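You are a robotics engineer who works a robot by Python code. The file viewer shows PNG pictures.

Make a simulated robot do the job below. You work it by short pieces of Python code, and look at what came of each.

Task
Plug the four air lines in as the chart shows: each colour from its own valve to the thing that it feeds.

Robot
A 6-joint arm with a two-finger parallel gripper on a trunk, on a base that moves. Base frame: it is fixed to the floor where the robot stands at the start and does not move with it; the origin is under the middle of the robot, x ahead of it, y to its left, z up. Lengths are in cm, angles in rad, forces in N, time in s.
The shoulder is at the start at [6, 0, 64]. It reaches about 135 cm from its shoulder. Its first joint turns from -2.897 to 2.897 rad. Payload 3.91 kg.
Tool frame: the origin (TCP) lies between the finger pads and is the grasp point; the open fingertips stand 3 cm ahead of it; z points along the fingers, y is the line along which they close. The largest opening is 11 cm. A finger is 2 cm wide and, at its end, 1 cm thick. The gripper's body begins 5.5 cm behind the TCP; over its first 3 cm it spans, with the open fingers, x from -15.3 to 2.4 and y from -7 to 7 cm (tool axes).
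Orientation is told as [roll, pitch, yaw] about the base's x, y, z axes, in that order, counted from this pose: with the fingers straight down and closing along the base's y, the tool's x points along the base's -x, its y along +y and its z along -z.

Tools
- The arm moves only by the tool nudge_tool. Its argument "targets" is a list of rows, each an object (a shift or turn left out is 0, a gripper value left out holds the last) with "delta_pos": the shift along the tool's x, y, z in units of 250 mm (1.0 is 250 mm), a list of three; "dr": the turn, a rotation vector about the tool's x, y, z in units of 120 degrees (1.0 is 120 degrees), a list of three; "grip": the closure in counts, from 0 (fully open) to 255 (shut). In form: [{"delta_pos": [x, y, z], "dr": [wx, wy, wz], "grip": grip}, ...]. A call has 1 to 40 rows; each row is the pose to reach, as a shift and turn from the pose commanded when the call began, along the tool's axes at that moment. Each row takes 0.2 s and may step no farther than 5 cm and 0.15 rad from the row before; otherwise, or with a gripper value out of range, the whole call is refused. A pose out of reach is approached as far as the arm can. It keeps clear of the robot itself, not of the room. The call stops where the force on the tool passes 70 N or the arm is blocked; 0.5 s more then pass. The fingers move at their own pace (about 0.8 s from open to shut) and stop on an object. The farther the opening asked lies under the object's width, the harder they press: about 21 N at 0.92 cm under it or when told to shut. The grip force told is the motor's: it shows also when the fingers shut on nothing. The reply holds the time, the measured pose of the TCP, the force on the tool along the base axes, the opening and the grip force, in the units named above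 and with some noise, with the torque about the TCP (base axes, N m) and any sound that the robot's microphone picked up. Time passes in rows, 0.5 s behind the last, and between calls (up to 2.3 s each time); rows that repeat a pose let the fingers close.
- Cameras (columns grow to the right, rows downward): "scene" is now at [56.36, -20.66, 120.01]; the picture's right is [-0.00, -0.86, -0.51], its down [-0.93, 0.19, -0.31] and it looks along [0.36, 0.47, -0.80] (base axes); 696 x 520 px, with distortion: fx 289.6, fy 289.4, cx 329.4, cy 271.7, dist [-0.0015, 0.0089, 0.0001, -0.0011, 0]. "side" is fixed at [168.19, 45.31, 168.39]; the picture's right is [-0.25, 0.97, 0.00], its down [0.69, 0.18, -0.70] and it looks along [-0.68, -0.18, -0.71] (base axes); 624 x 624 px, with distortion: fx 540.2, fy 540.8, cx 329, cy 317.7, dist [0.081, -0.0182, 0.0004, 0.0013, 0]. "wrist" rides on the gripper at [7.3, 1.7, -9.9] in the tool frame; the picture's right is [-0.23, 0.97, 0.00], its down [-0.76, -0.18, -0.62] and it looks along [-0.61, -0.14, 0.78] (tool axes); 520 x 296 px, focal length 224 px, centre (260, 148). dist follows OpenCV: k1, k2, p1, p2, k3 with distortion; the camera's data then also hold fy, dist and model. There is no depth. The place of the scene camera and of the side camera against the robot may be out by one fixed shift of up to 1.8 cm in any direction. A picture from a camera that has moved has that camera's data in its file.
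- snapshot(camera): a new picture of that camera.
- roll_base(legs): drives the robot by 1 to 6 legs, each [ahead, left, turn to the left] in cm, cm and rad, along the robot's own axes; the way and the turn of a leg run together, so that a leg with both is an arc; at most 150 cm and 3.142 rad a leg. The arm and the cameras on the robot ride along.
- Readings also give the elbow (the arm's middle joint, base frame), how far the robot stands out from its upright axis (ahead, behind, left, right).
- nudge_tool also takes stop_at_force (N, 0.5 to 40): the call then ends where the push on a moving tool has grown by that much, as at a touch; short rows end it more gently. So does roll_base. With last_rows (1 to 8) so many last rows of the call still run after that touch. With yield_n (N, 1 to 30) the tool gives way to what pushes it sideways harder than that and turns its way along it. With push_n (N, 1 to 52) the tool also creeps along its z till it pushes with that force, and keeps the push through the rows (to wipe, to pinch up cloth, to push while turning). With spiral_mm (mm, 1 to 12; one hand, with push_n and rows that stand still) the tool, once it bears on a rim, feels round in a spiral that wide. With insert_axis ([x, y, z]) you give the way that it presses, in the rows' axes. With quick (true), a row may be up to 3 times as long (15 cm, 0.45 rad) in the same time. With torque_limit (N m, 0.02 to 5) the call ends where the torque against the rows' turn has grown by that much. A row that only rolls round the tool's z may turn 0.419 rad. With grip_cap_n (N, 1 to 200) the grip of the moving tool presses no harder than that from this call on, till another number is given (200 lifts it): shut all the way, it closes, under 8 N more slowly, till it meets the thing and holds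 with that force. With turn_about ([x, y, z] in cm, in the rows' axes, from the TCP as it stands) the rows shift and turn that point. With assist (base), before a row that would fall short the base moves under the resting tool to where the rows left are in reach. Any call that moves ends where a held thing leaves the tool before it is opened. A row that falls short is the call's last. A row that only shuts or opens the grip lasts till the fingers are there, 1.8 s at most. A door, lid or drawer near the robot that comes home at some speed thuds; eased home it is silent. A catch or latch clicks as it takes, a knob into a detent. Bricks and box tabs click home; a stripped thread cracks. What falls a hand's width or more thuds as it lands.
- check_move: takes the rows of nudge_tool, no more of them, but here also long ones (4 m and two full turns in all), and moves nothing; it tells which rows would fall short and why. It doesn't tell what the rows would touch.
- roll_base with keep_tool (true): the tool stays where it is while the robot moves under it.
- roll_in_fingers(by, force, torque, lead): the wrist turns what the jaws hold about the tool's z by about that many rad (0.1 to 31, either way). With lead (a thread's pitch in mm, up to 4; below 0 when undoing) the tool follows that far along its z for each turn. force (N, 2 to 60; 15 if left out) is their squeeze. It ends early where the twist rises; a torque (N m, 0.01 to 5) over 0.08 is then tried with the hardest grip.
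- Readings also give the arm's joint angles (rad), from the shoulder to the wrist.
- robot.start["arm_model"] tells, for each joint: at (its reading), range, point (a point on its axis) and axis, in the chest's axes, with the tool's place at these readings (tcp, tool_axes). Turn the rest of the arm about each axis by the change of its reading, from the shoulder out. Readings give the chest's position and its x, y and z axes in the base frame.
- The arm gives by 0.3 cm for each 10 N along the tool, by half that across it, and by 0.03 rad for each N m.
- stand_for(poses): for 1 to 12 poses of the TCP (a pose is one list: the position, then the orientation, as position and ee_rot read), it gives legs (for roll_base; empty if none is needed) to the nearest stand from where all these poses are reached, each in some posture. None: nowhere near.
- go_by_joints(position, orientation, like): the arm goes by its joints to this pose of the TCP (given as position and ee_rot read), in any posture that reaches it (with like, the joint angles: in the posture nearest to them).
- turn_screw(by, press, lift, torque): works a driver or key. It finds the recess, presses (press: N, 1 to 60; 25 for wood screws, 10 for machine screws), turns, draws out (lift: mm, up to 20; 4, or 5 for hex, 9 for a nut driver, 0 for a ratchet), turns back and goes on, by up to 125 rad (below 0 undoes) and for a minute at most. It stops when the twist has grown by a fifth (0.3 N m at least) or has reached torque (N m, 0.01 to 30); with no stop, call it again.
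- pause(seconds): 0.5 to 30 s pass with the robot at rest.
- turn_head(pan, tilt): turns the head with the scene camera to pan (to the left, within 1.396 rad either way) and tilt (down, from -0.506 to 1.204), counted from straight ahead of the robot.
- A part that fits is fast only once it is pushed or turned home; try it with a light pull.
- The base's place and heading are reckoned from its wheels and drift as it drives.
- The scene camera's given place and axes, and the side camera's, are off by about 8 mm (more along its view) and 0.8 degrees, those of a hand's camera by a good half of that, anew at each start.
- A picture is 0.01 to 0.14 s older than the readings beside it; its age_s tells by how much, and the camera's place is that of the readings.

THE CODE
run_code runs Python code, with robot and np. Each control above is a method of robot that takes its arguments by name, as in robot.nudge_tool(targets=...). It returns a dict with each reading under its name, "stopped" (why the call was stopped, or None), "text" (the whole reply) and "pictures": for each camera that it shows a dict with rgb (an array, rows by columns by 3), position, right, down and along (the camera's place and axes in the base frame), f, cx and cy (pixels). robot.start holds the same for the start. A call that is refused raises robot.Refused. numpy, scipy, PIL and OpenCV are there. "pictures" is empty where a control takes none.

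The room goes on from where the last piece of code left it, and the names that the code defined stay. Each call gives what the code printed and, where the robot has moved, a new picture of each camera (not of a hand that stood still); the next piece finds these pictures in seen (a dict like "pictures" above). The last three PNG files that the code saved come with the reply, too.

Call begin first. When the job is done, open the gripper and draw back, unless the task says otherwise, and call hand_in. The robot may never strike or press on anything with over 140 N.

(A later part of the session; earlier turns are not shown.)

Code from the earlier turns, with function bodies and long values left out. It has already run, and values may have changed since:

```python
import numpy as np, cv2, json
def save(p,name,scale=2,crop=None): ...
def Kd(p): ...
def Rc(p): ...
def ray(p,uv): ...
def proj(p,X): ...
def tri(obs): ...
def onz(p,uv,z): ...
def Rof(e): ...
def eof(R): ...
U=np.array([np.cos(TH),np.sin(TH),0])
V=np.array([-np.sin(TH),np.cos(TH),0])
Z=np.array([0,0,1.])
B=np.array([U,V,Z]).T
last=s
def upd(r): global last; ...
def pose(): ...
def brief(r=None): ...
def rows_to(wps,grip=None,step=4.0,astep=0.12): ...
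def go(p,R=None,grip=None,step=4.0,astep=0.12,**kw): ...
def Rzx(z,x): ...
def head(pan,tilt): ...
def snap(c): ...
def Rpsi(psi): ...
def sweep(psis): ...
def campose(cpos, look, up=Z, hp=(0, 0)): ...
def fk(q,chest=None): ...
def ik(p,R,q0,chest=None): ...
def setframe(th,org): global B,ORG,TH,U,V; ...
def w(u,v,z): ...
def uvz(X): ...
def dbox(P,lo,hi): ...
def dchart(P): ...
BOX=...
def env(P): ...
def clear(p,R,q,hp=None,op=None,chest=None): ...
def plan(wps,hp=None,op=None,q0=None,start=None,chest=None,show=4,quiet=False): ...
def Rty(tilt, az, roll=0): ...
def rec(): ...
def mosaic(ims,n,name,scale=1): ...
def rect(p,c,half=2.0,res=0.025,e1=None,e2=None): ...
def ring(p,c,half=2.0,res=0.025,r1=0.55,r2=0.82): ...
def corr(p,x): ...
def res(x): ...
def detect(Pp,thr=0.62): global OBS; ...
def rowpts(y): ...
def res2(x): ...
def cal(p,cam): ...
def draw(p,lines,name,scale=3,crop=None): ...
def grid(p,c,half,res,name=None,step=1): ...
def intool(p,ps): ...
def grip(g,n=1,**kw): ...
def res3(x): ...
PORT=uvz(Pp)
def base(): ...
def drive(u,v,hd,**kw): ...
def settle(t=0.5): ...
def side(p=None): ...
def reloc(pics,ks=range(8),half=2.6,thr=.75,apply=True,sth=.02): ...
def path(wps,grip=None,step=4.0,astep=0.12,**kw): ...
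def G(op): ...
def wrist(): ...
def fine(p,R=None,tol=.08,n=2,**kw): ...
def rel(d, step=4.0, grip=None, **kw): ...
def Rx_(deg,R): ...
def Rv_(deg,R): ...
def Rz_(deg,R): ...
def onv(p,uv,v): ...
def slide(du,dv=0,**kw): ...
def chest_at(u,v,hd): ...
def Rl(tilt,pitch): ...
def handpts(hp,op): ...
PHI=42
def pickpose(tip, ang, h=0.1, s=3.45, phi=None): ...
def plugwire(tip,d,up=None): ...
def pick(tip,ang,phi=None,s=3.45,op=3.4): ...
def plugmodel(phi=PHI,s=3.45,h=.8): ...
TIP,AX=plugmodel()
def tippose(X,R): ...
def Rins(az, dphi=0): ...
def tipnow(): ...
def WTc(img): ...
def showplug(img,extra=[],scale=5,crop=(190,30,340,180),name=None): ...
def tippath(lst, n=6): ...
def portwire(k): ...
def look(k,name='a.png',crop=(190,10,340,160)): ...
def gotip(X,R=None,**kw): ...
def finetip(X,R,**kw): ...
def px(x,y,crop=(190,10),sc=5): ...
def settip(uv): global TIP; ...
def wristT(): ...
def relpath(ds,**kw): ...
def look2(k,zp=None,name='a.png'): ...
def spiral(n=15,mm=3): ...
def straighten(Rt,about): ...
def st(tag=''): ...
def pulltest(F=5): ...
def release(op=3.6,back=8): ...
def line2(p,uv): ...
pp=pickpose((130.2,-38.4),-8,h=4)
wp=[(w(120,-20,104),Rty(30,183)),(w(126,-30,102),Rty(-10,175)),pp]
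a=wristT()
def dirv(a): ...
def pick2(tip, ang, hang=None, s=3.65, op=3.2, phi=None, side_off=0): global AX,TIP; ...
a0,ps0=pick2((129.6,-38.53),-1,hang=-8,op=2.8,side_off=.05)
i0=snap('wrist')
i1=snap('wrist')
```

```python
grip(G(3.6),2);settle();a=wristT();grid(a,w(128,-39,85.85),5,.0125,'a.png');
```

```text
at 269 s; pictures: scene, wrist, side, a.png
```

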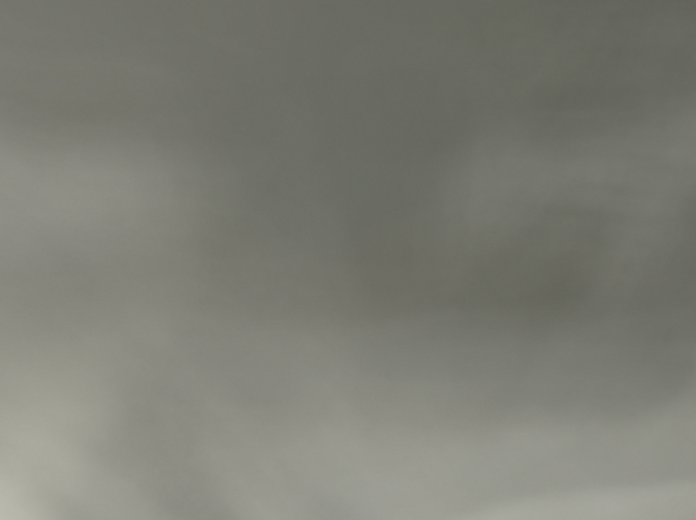

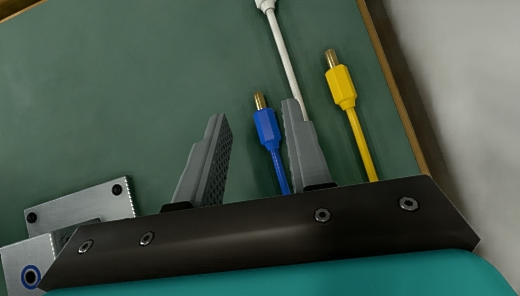

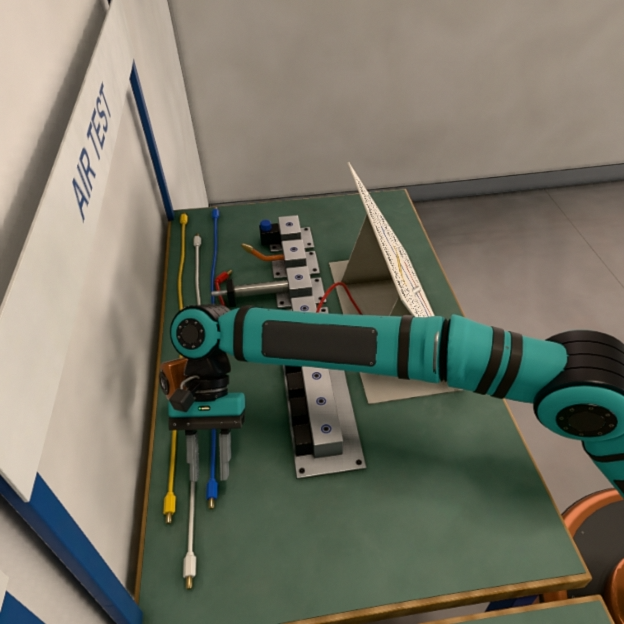

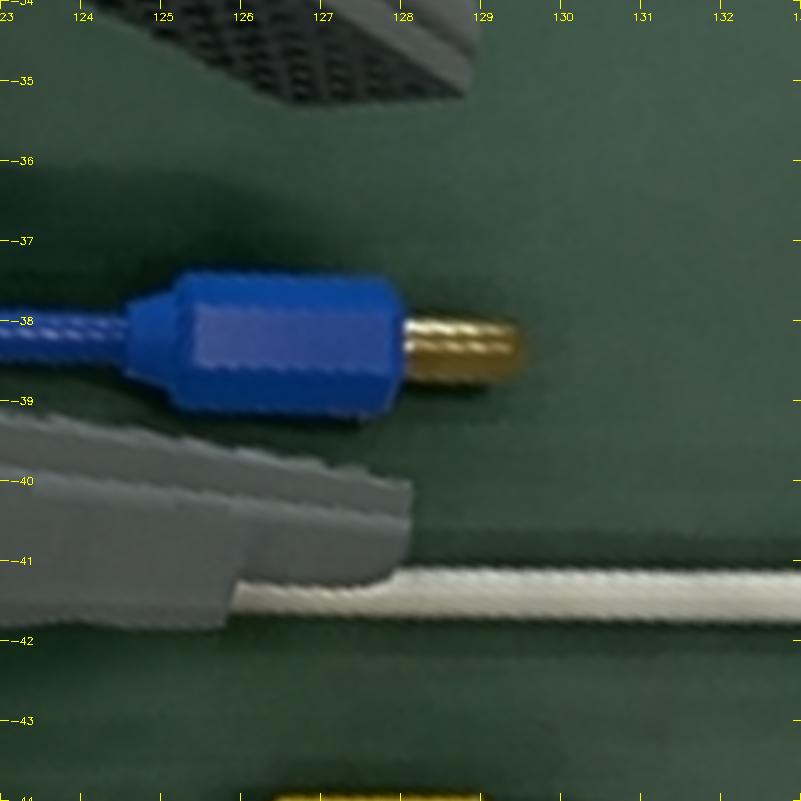

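```python
a0,ps0=pick2((129.55,-38.38),-2,hang=-6,op=2.8,s=3.35)
ims=[showplug(a0)]
grip(255,3,grip_cap_n=8);settle(1);brief();ims.append(showplug(snap('wrist')))
for i in range(4):
    rel(.25*Z);brief();ims.append(showplug(snap('wrist')))
    if last['opening']<1.2:break
mosaic(ims,3,'a.png',.7)
```

```text
t 275.5 uvz [124.84 -38.16  87.98] rot [-0.001, 0.74, -2.821] F [0.0, -0.4, 1.8] T [0.02, -0.09, 0.0] open 2.77 gf 0.0 stop stopped in row 10: the force on the tool changed by as much as was asked; the commanded pose now lies on the row's line, as far along as the tool got
corner over bench 0.06
t 277.8 uvz [124.84 -38.21  88.02] rot [-0.001, 0.733, -2.82] F [-0.2, 0.1, 0.1] T [-0.02, -0.01, 0.03] open 1.64 gf 7.3 stop None
t 278.4 uvz [124.95 -38.18  88.01] rot [-0.001, 0.733, -2.82] F [-0.6, -0.7, 1.2] T [0.04, -0.04, -0.01] open 1.64 gf 7.4 stop None
t 279.1 uvz [124.87 -38.14  88.33] rot [-0.001, 0.733, -2.82] F [0.2, 0.0, 0.1] T [-0.01, 0.0, -0.03] open 1.64 gf 7.2 stop None
t 279.6 uvz [124.97 -38.17  88.62] rot [-0.001, 0.733, -2.82] F [-0.6, -0.4, 0.8] T [-0.01, 0.02, -0.01] open 1.64 gf 6.9 stop None
t 280.1 uvz [124.85 -38.04  88.98] rot [-0.001, 0.733, -2.821] F [-0.3, 0.3, -0.8] T [-0.01, 0.0, -0.01] open 1.64 gf 7.3 stop None
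at 280 s; pictures: scene, wrist, side, a.png
```

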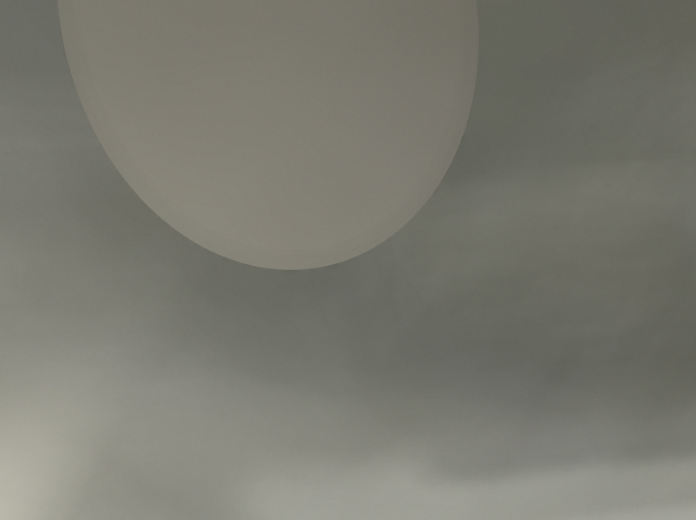

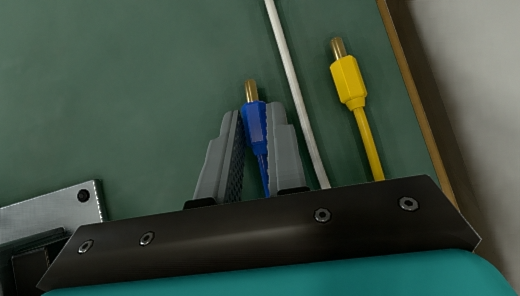

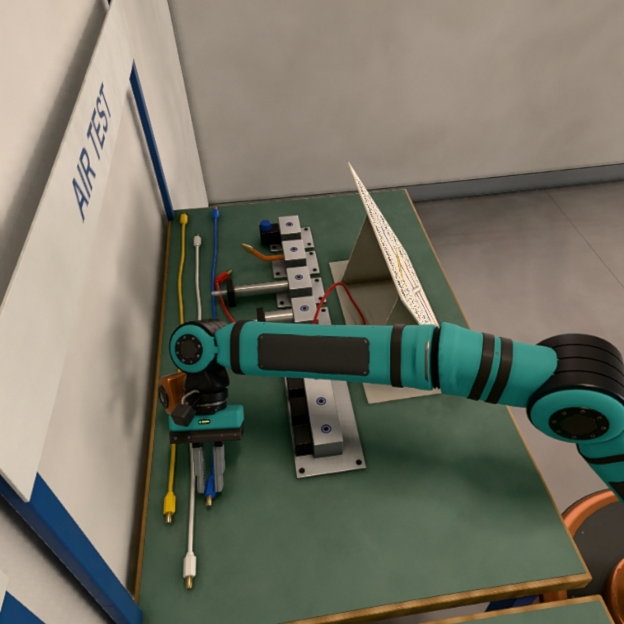

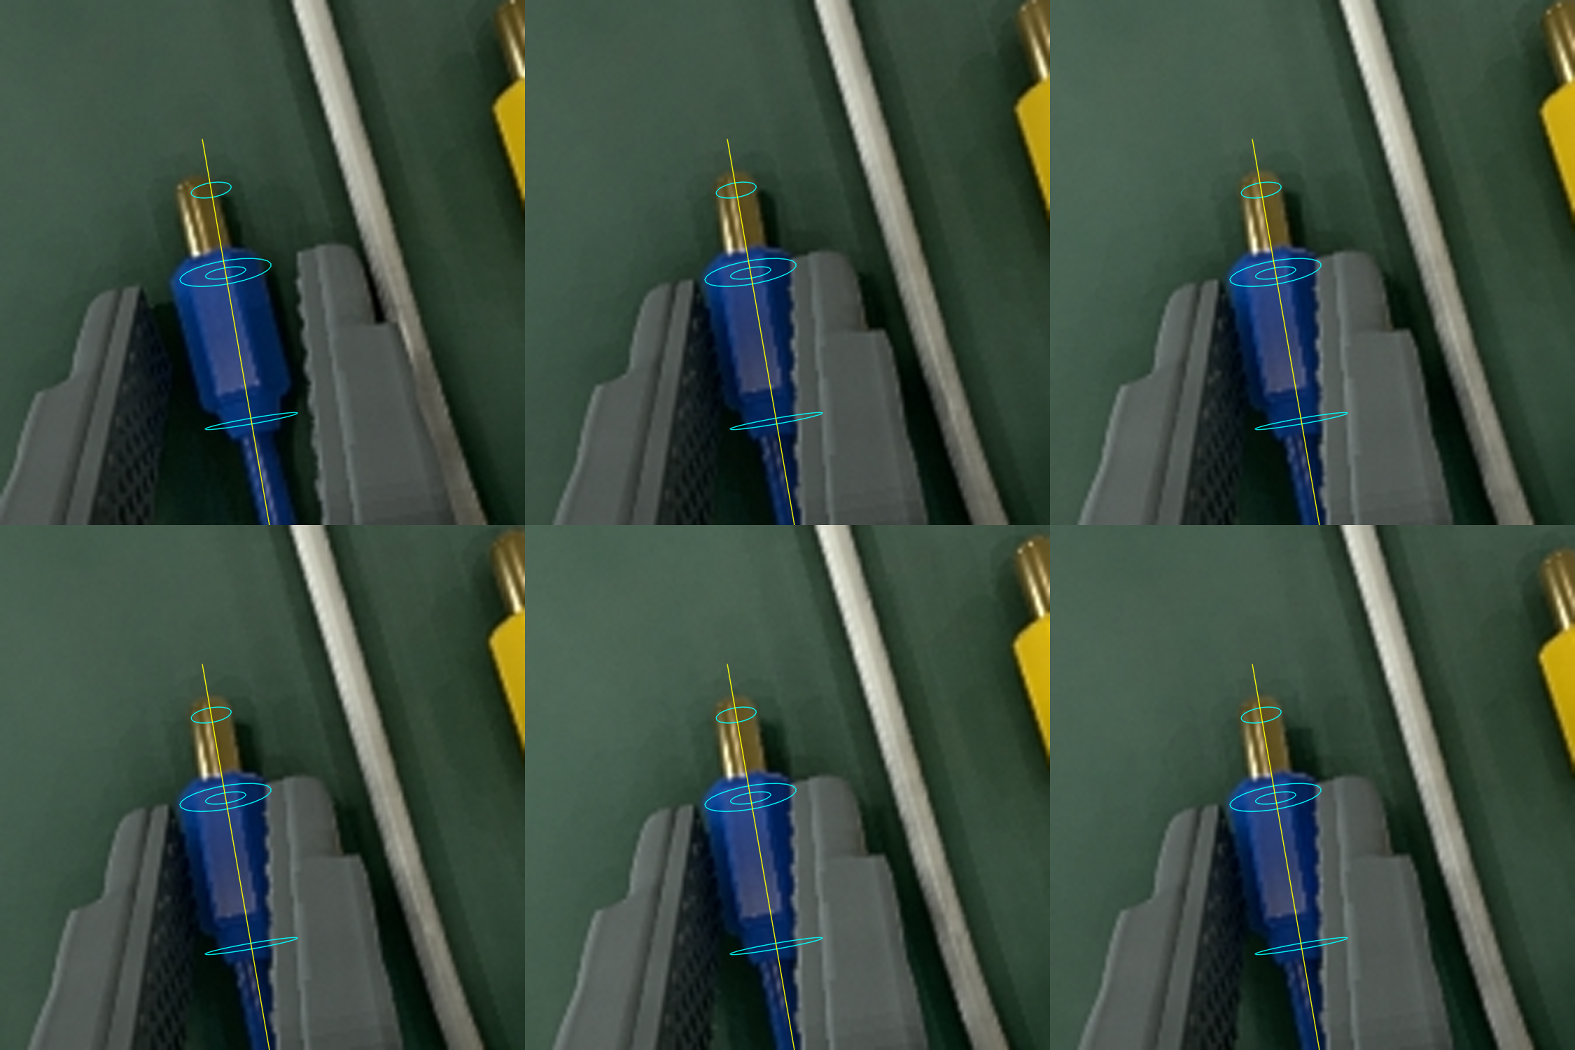

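```python
ims=[]
for cap in(12,16,200):
    grip(255,3,grip_cap_n=cap);settle(2);brief();ims.append(showplug(snap('wrist')))
    if last['opening']<1.2:break
mosaic(ims,3,'a.png',.7)
```

```text
t 282.9 uvz [124.85 -38.08  88.98] rot [0.007, 0.736, -2.816] F [-0.1, -0.7, 0.0] T [0.0, 0.03, 0.01] open 1.64 gf 12.3 stop None
t 285.6 uvz [124.85 -38.08  88.98] rot [0.007, 0.736, -2.816] F [-0.6, 0.3, -0.8] T [-0.01, 0.01, 0.01] open 1.64 gf 12.6 stop None
t 288.3 uvz [124.84 -38.08  89.01] rot [0.005, 0.737, -2.817] F [0.3, 0.8, -0.4] T [-0.01, 0.02, 0.01] open 1.62 gf 21.1 stop None
at 288 s; pictures: scene, wrist, side, a.png
```

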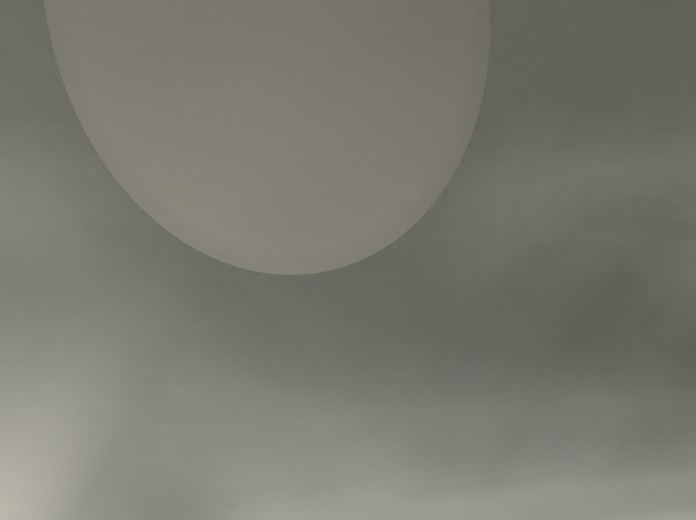

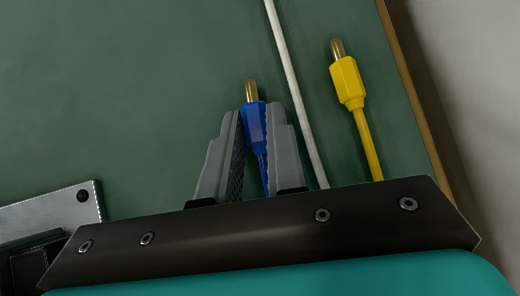

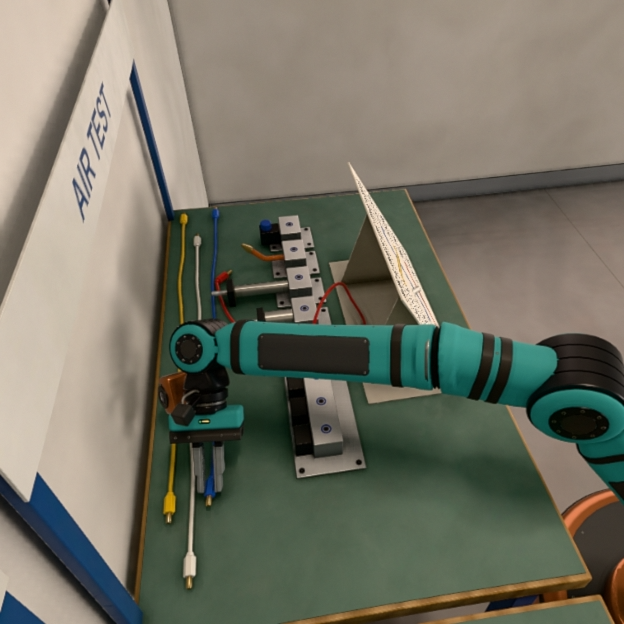

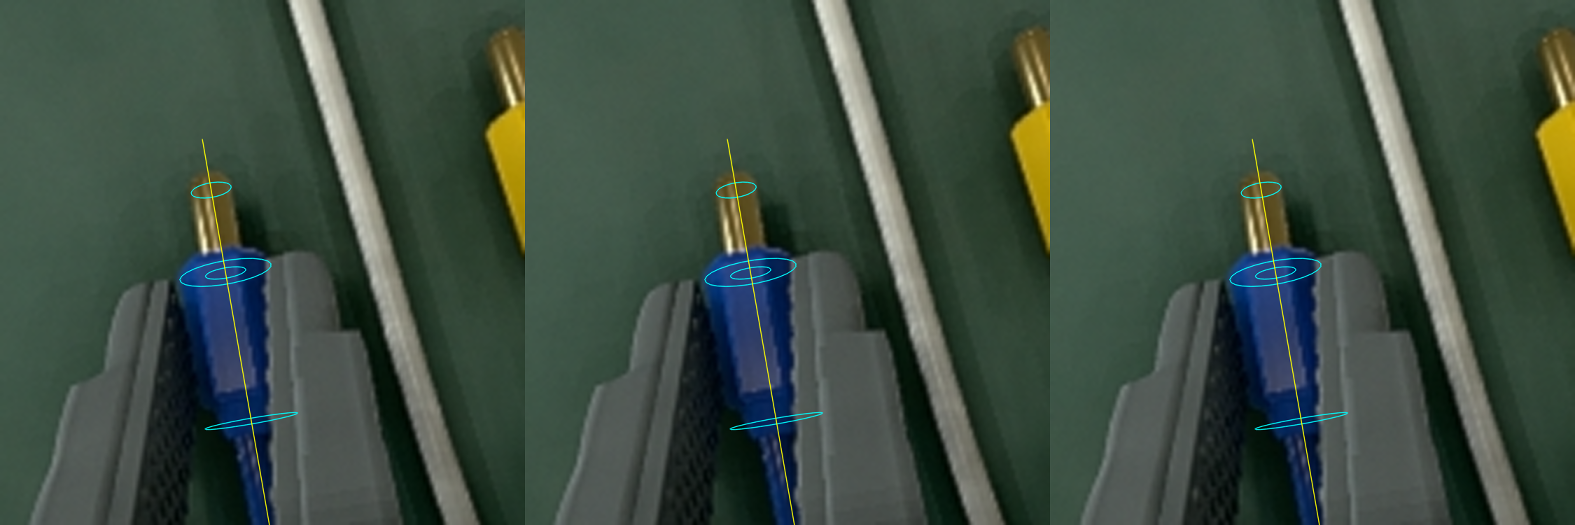

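```python
ims=[]
for d in(1*Z,2*Z+1*V,2*Z+4*V+2*U):
    rel(d,step=.7);brief();ims.append(showplug(snap('wrist')))
    if last['opening']<1.2:break
mosaic(ims,3,'a.png',.7)
```

```text
t 289.1 uvz [124.91 -38.11  89.72] rot [0.005, 0.737, -2.817] F [-0.5, -0.3, 0.1] T [0.03, 0.05, 0.02] open 1.62 gf 21.5 stop None
t 290.4 uvz [124.87 -37.25  91.88] rot [0.005, 0.737, -2.817] F [-0.7, -0.5, -0.2] T [0.01, -0.05, -0.01] open 1.62 gf 20.6 stop None
t 292.3 uvz [126.89 -33.3   93.91] rot [0.005, 0.737, -2.817] F [-0.7, -0.2, -0.1] T [0.01, 0.0, -0.01] open 1.62 gf 20.8 stop None
at 292 s; pictures: scene, wrist, side, a.png
```

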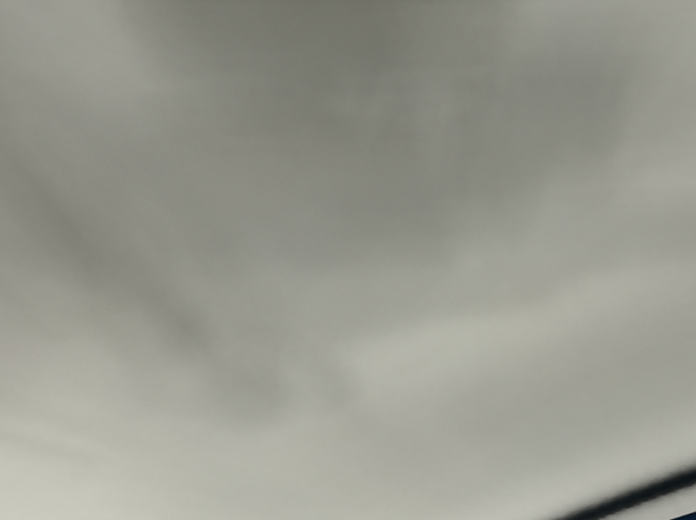

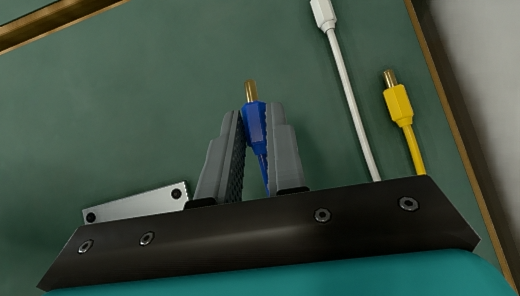

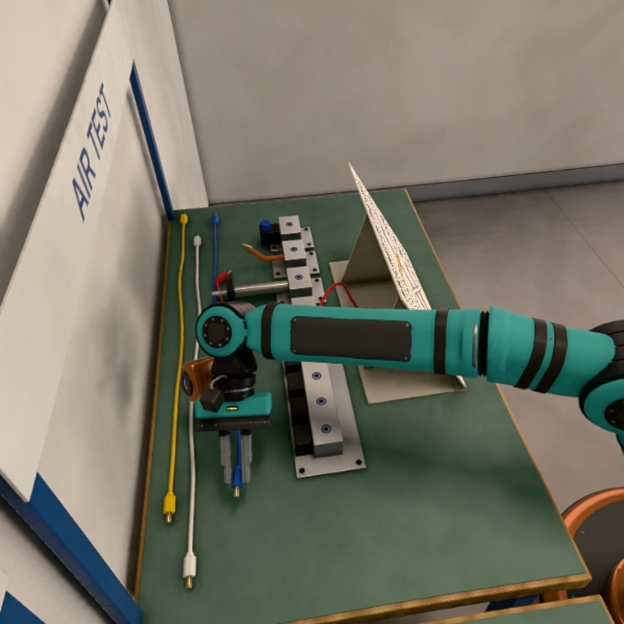

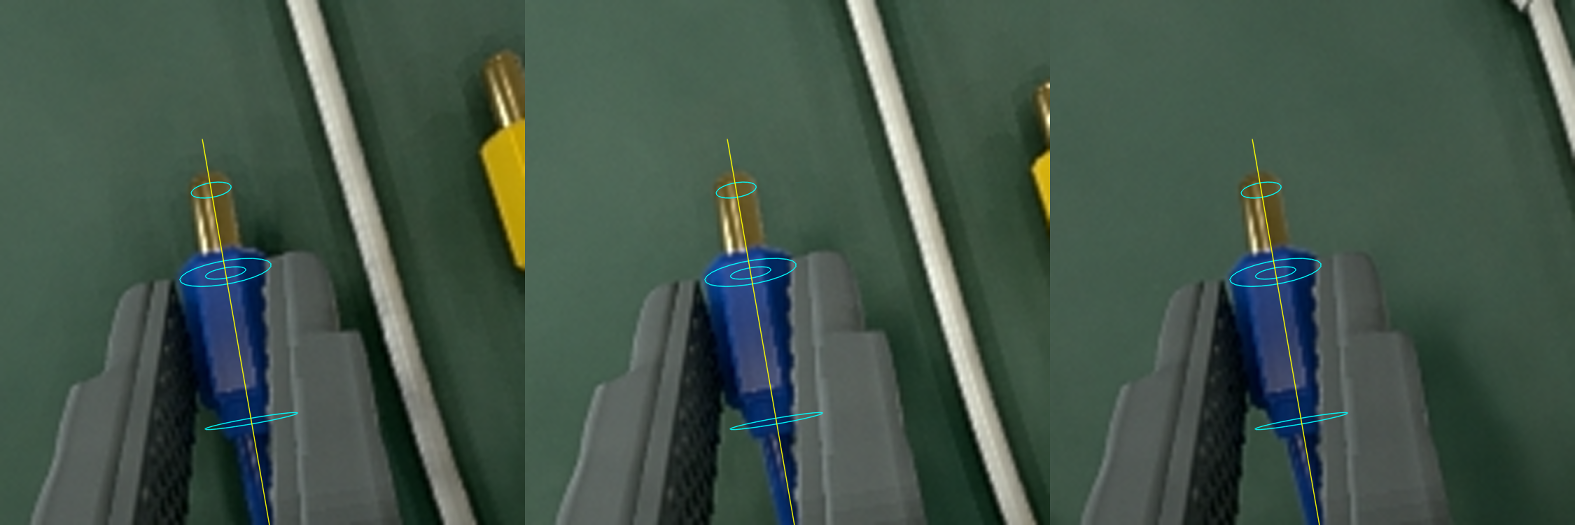

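```python
settip(px(301,257,(190,30)))
PORT[:,2]=90.12;PORT[4:,0]=103.4+5.8*np.arange(4);PORT[4:,1]=-18.38
RI=Rins(200)
wp=tippath([(w(128,-31,97),Rty(-10,185)),(w(120,-26,97),Rins(205)),(w(111,-19.5,94),RI),(w(*PORT[5])+.9*Z,RI)])
o=plan(wp,show=6);plan([tippose(w(*PORT[5])-1.65*Z,RI)],start=o['end'],q0=o['q'],show=8)
path(wp,step=1.5,astep=.07);finetip(w(*PORT[5])+.9*Z,RI,n=1);brief()
def ringrel(k):
    a=wristT();r=ring(a,w(*PORT[k]),half=2,r1=.6,r2=.88);X=tipnow()[0];d=r['X']-X
    print('ring',uvz(r['X']).round(2),'score',round(r['score'],2),'ring-tip',(d@B).round(2));return d,r['score']
ringrel(5);a=look2(5)
```

```text
tip shift [0.19 0.03] [1.99 0.08 4.61]
 plan: lim 0.35 err 0.00 jump 0.11 [('fing-valves', 2.9), ('fing-red4', 3.2), ('fore-chart', 4.5), ('wcam-valves', 5.0), ('body-chart', 5.6), ('mount-red4', 6.9)] q [ 0.38  0.1   0.    1.79 -0.87  0.85  1.34]
 plan: lim 0.75 err 0.00 jump 0.05 [('fing-valves', 0.4), ('wcam-valves', 2.5), ('fing-red4', 3.2), ('fing-table', 5.4), ('body-valves', 5.5), ('body-chart', 6.9), ('mount-red4', 6.9), ('head-red4', 7.2)] q [ 0.38  0.12  0.    1.82 -0.9   0.82  1.39]
t 302.5 uvz [110.97 -17.73  95.63] rot [0.003, -0.842, -2.368] F [0.6, -1.0, -1.0] T [0.03, 0.0, -0.01] open 1.62 gf 21.0 stop None
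ring [109.3  -18.35  90.12] score 0.91 ring-tip [ 0.29  0.18 -0.96]
tip [109.01 -18.53  91.08] axis [-0.003 -0.003 -1.   ]
at 303 s; pictures: scene, wrist, side, a.png
```

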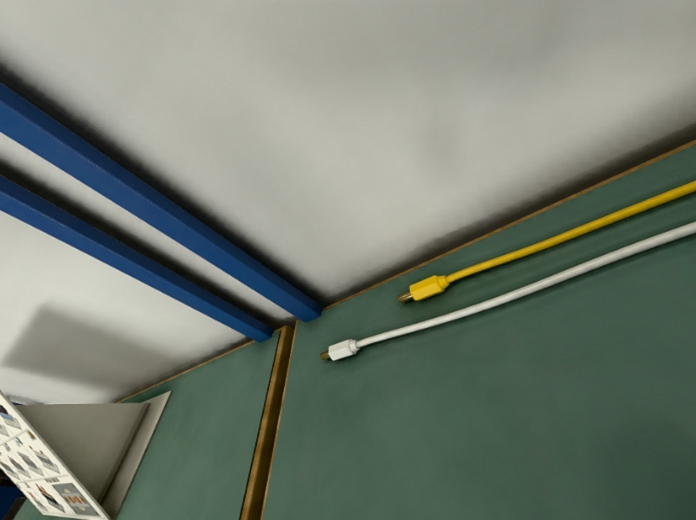

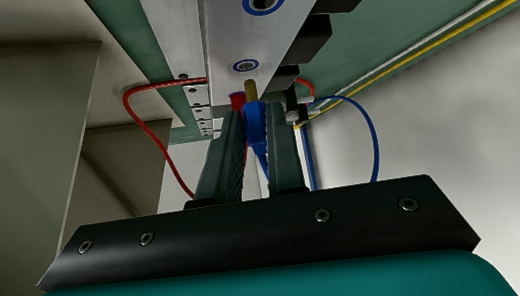

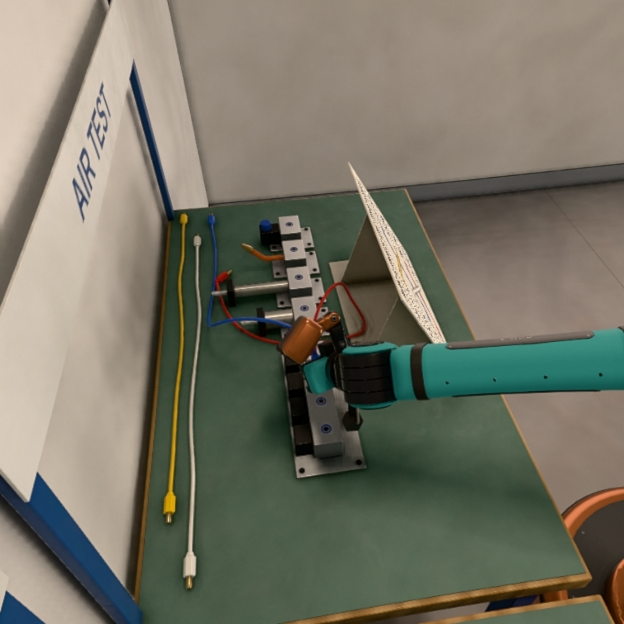

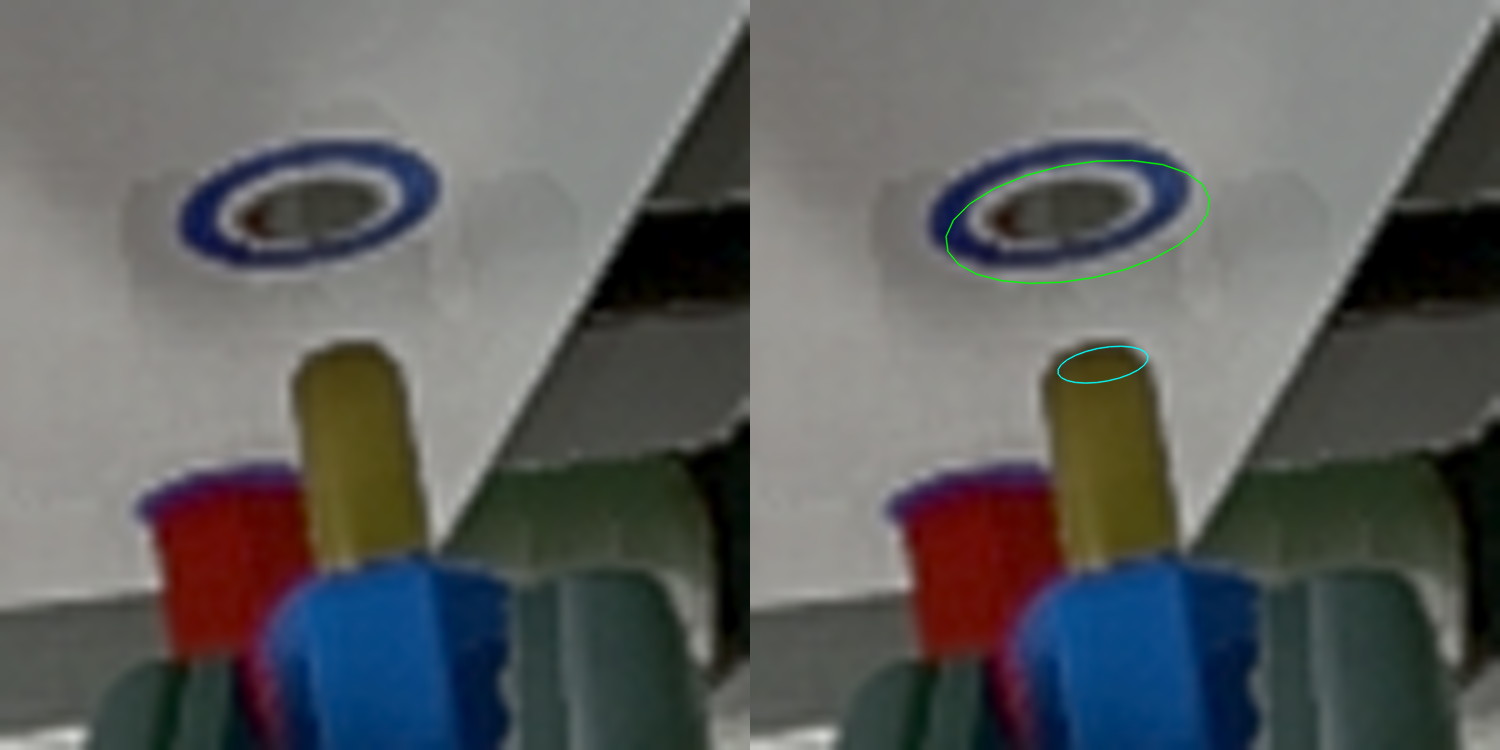

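```python
def align(k,bias=.06,n=3):
    for i in range(n):
        d,sc_=ringrel(k)
        if sc_<.6: print('poor ring');return False
        R=pose()[1];f=R[:,2]*[1,1,0];f/=np.linalg.norm(f);d=d*[1,1,0]+bias*f
        if np.linalg.norm(d)<.07:return True
        if np.linalg.norm(d)>1.2: print('far');return False
        rel(d);settle()
    return True
if align(5):
    rel(-2.3*Z,step=.1,stop_at_force=3);st('down');a=look2(5)
```

```text
ring [109.28 -18.38  90.12] score 0.92 ring-tip [ 0.26  0.15 -0.96]
ring [109.38 -18.3   90.12] score 0.92 ring-tip [ 0.1   0.04 -0.89]
down tip [109.31 -18.32  89.82] ax [ 0.007 -0.001 -1.   ] F [ 0.2 -0.6 -1.1] T [-0.03  0.01  0.01] op 1.62 [] stopped in row 14: the force on the tool
tip [109.31 -18.32  89.82] axis [ 0.007 -0.001 -1.   ]
at 307 s; pictures: scene, wrist, side, a.png
```

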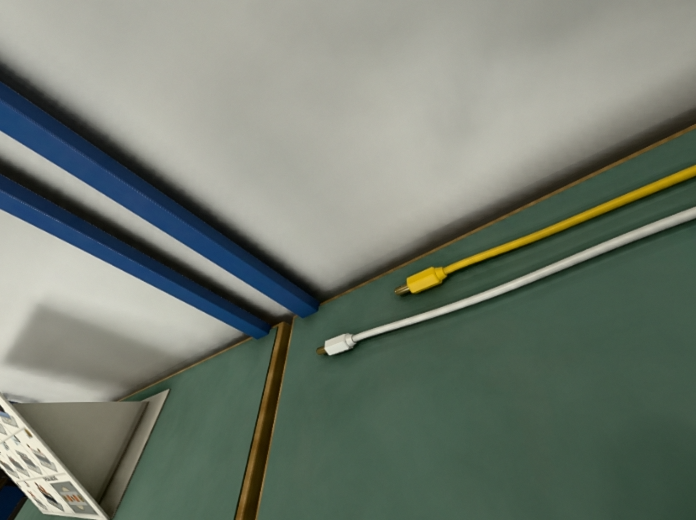

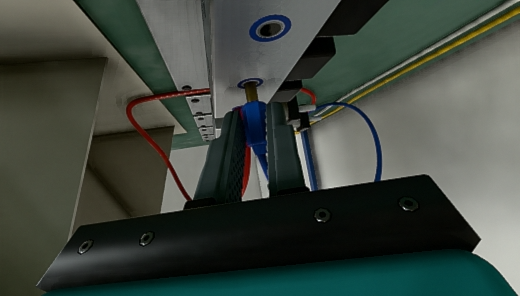

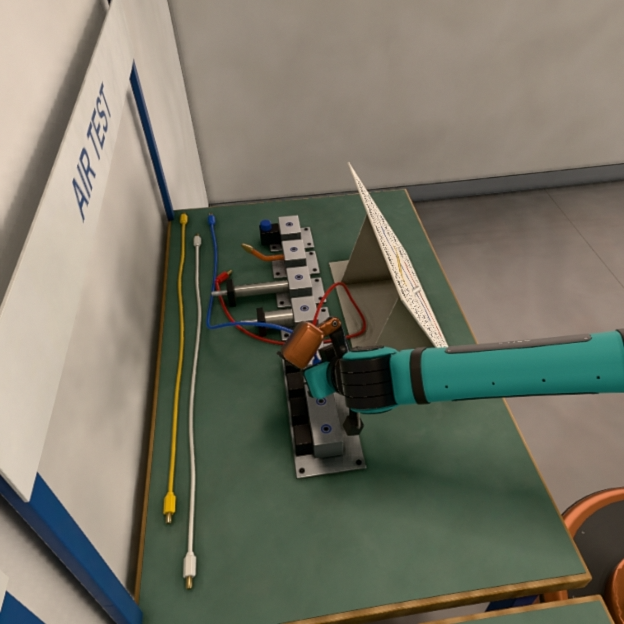

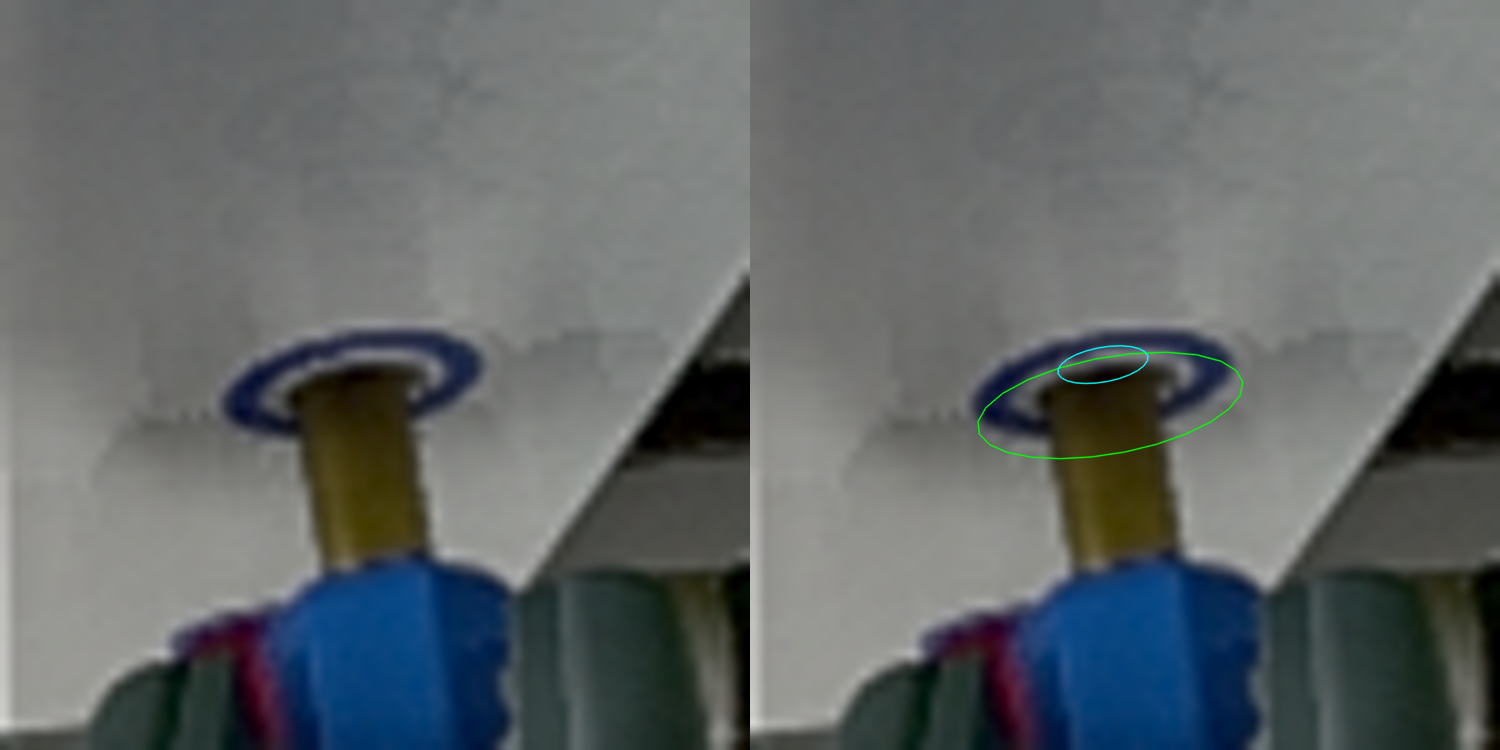

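```python
def spiral(n=15,mm=3):
    P,R=pose();ax=R.T@(-Z)
    r=upd(robot.nudge_tool(targets=[{}]*3,push_n=n,spiral_mm=mm,insert_axis=ax.tolist()));st('spiral');print([l for l in r['text'].split('\n') if 'went' in l or 'stopped' in l]);return r
spiral(13,2);a=look2(5)
```

```text
spiral tip [109.32 -18.34  88.92] ax [-0.032 -0.005 -0.999] F [0.1 0.3 5.8] T [ 0.06 -0.04 -0.03] op 1.62 [] stopped in row 3: it sank and bears agai
['the tool went since the first touch: [0.12, 0.07, -0.72]', 'stopped in row 3: it sank and bears again, or is held from two sides; the commanded pose is now the measured one']
tip [109.32 -18.34  88.92] axis [-0.032 -0.005 -0.999]
at 311 s; pictures: scene, wrist, side, a.png
```

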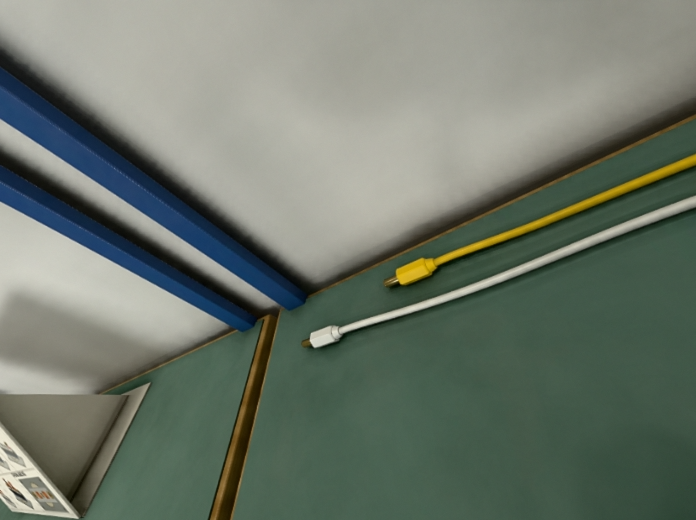

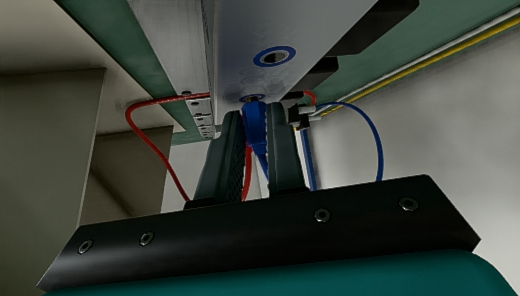

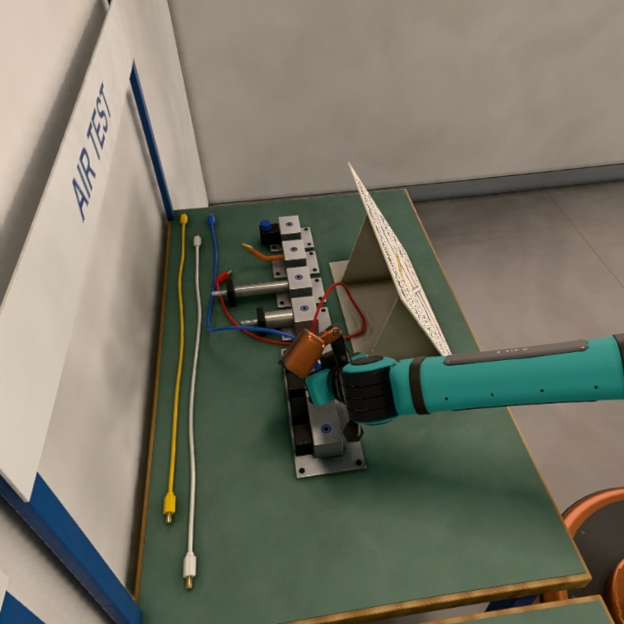

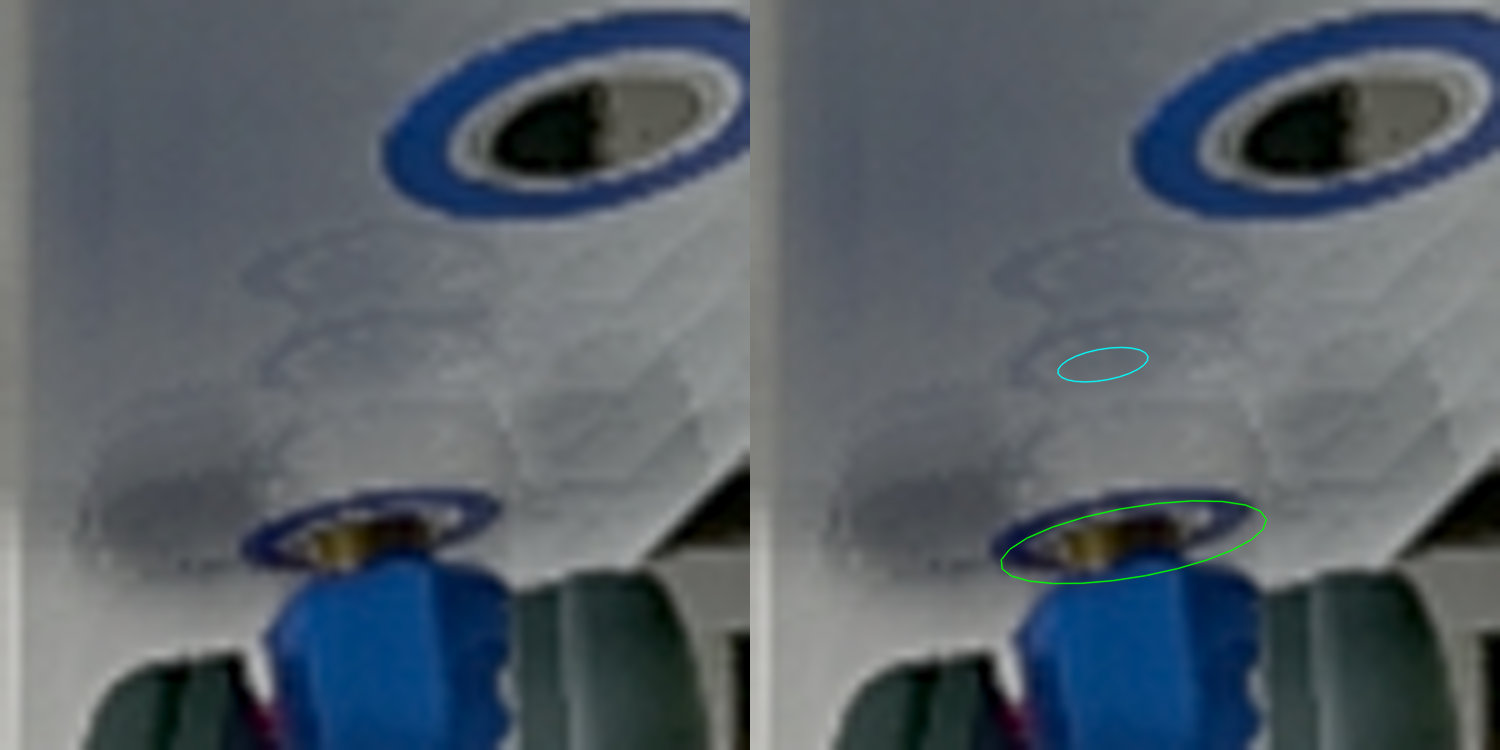

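```python
def pushhome(Fmax=22,after=2,n=16):
    snapped=None
    for i in range(n):
        rel(-.15*Z);h='snap' in last['text'];settle();h=h or 'snap' in last['text'];st('push'+(' SNAP' if h else ''))
        if h and snapped is None: snapped=i
        if last['mean force'][2]>Fmax or last['opening']<1.1 or(snapped is not None and i>=snapped+after):break
    return snapped is not None
straighten(RI,TIP-1.0*AX);settle();st('straight')
ok=pushhome();a=look2(5)
if ok: print(pulltest(4))
```

```text
straight tip [109.26 -18.41  88.89] ax [ 0.005 -0.002 -1.   ] F [ 2.1 -0.8 -0.9] T [-0.04 -0.11  0.02] op 1.62 [] 
push tip [109.27 -18.4   88.89] ax [ 0.002 -0.003 -1.   ] F [ 0.3 -0.7  3.3] T [-0.09  0.05  0.05] op 1.62 [] 
push tip [109.25 -18.4   88.89] ax [-0.005 -0.005 -1.   ] F [ 0.9 -0.2  8.2] T [-0.08  0.08  0.03] op 1.62 [] 
push tip [109.25 -18.39  88.89] ax [-0.006 -0.004 -1.   ] F [ 1.  -0.2  9.9] T [-0.06  0.16 -0.02] op 1.62 [] 
push tip [109.24 -18.4   88.89] ax [-0.009 -0.006 -1.   ] F [ 0.4 -0.4 12.5] T [-0.06  0.24  0.02] op 1.62 [] 
push SNAP tip [109.13 -18.36  88.5 ] ax [-0.005 -0.005 -1.   ] F [1.1 0.  9.8] T [-0.04  0.16  0.02] op 1.62 [] 
push tip [109.28 -18.37  88.48] ax [-0.007 -0.004 -1.   ] F [ 1.6  0.6 10.6] T [-0.05  0.19 -0.01] op 1.62 [] 
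push tip [109.3  -18.38  88.48] ax [-0.007 -0.005 -1.   ] F [ 0.7  0.4 12.5] T [-0.07  0.24  0.02] op 1.62 [] 
tip [109.3  -18.38  88.48] axis [-0.007 -0.005 -1.   ]
pulled tip [109.3  -18.37  88.49] ax [ 0.009  0.003 -1.   ] F [ 2.3  0.3 -7.6] T [ 0.1  -0.2   0.01] op 1.62 [] 
eased tip [109.28 -18.37  88.49] ax [ 0.001 -0.003 -1.   ] F [ 0.9 -1.6 -0.4] T [-0.08 -0.02  0.04] op 1.62 [] 
True
at 326 s; pictures: scene, wrist, side, a.png
```

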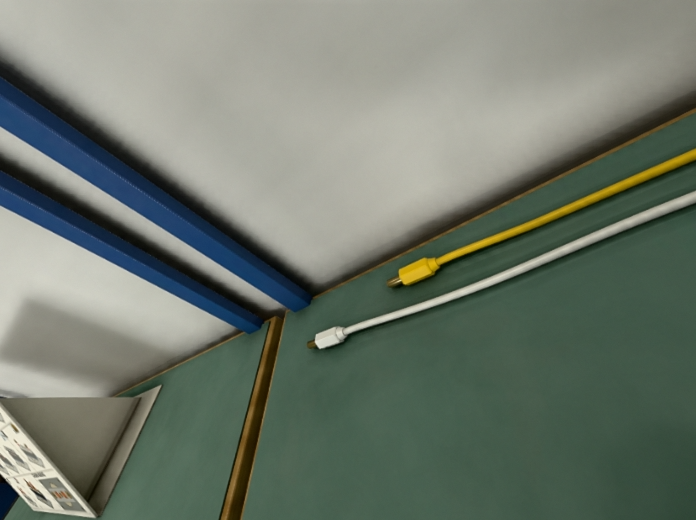

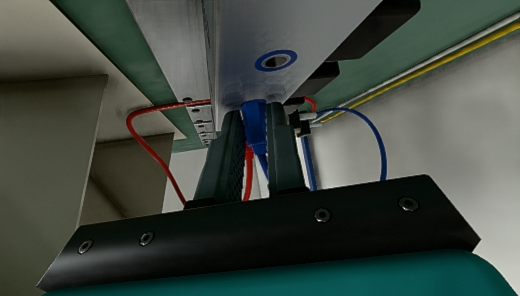

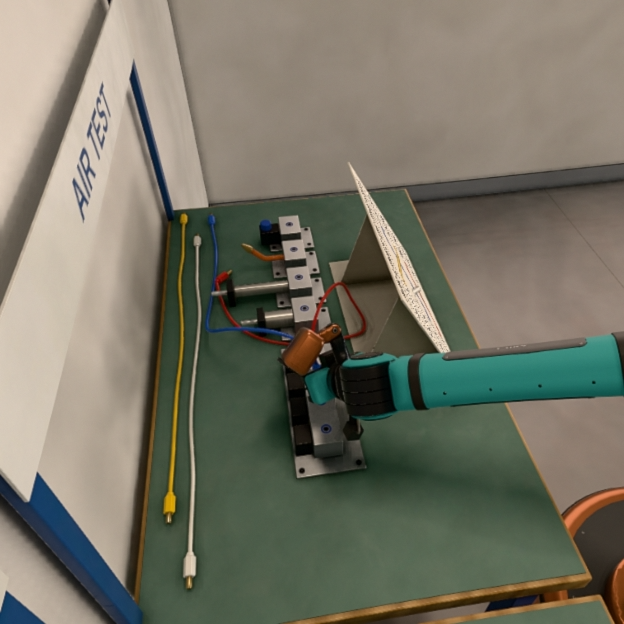

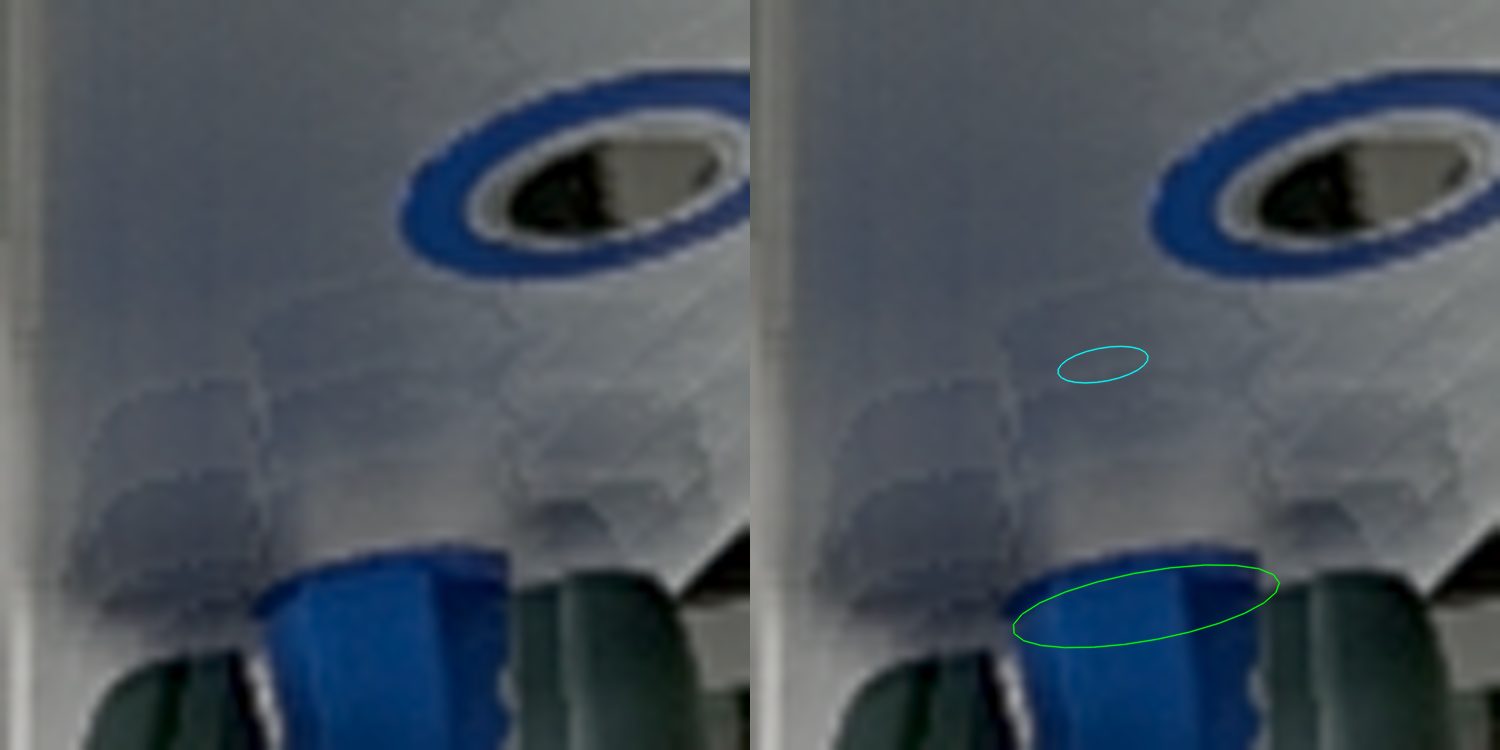

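```python
release()
BOX['blue3']=([98,-32,90],[110.3,-17.3,106])
pp=pickpose((141.2,-42.3),-16,h=4);wp=[(w(127,-22,104),Rty(25,190)),(w(134,-33,100),Rty(-15,168)),pp];o=plan(wp,op=3.4,show=6)
if o['min']>2:
    path(wp,step=3,astep=.1);fine(*pp,n=1);brief();a=wristT()
    grid(a,w(139,-42,85.8),5,.0125,'a.png');
```

```text
t 328.1 uvz [116.65 -15.63  99.4 ] rot [0.005, -0.837, -2.366] F [0.3, -0.4, 1.2] T [0.02, -0.02, 0.0] open 3.61 gf 0.0 stop None
 plan: lim 0.46 err 0.00 jump 0.10 [('head-wall', 1.9), ('body-wall', 3.6), ('fing-table', 4.1), ('fing-post2', 5.1), ('fing-blue3', 5.5), ('wcam-wall', 6.0)] q [0.3  0.53 0.   1.22 0.74 1.43 1.45]
at 328 s; pictures: scene, wrist, side
```

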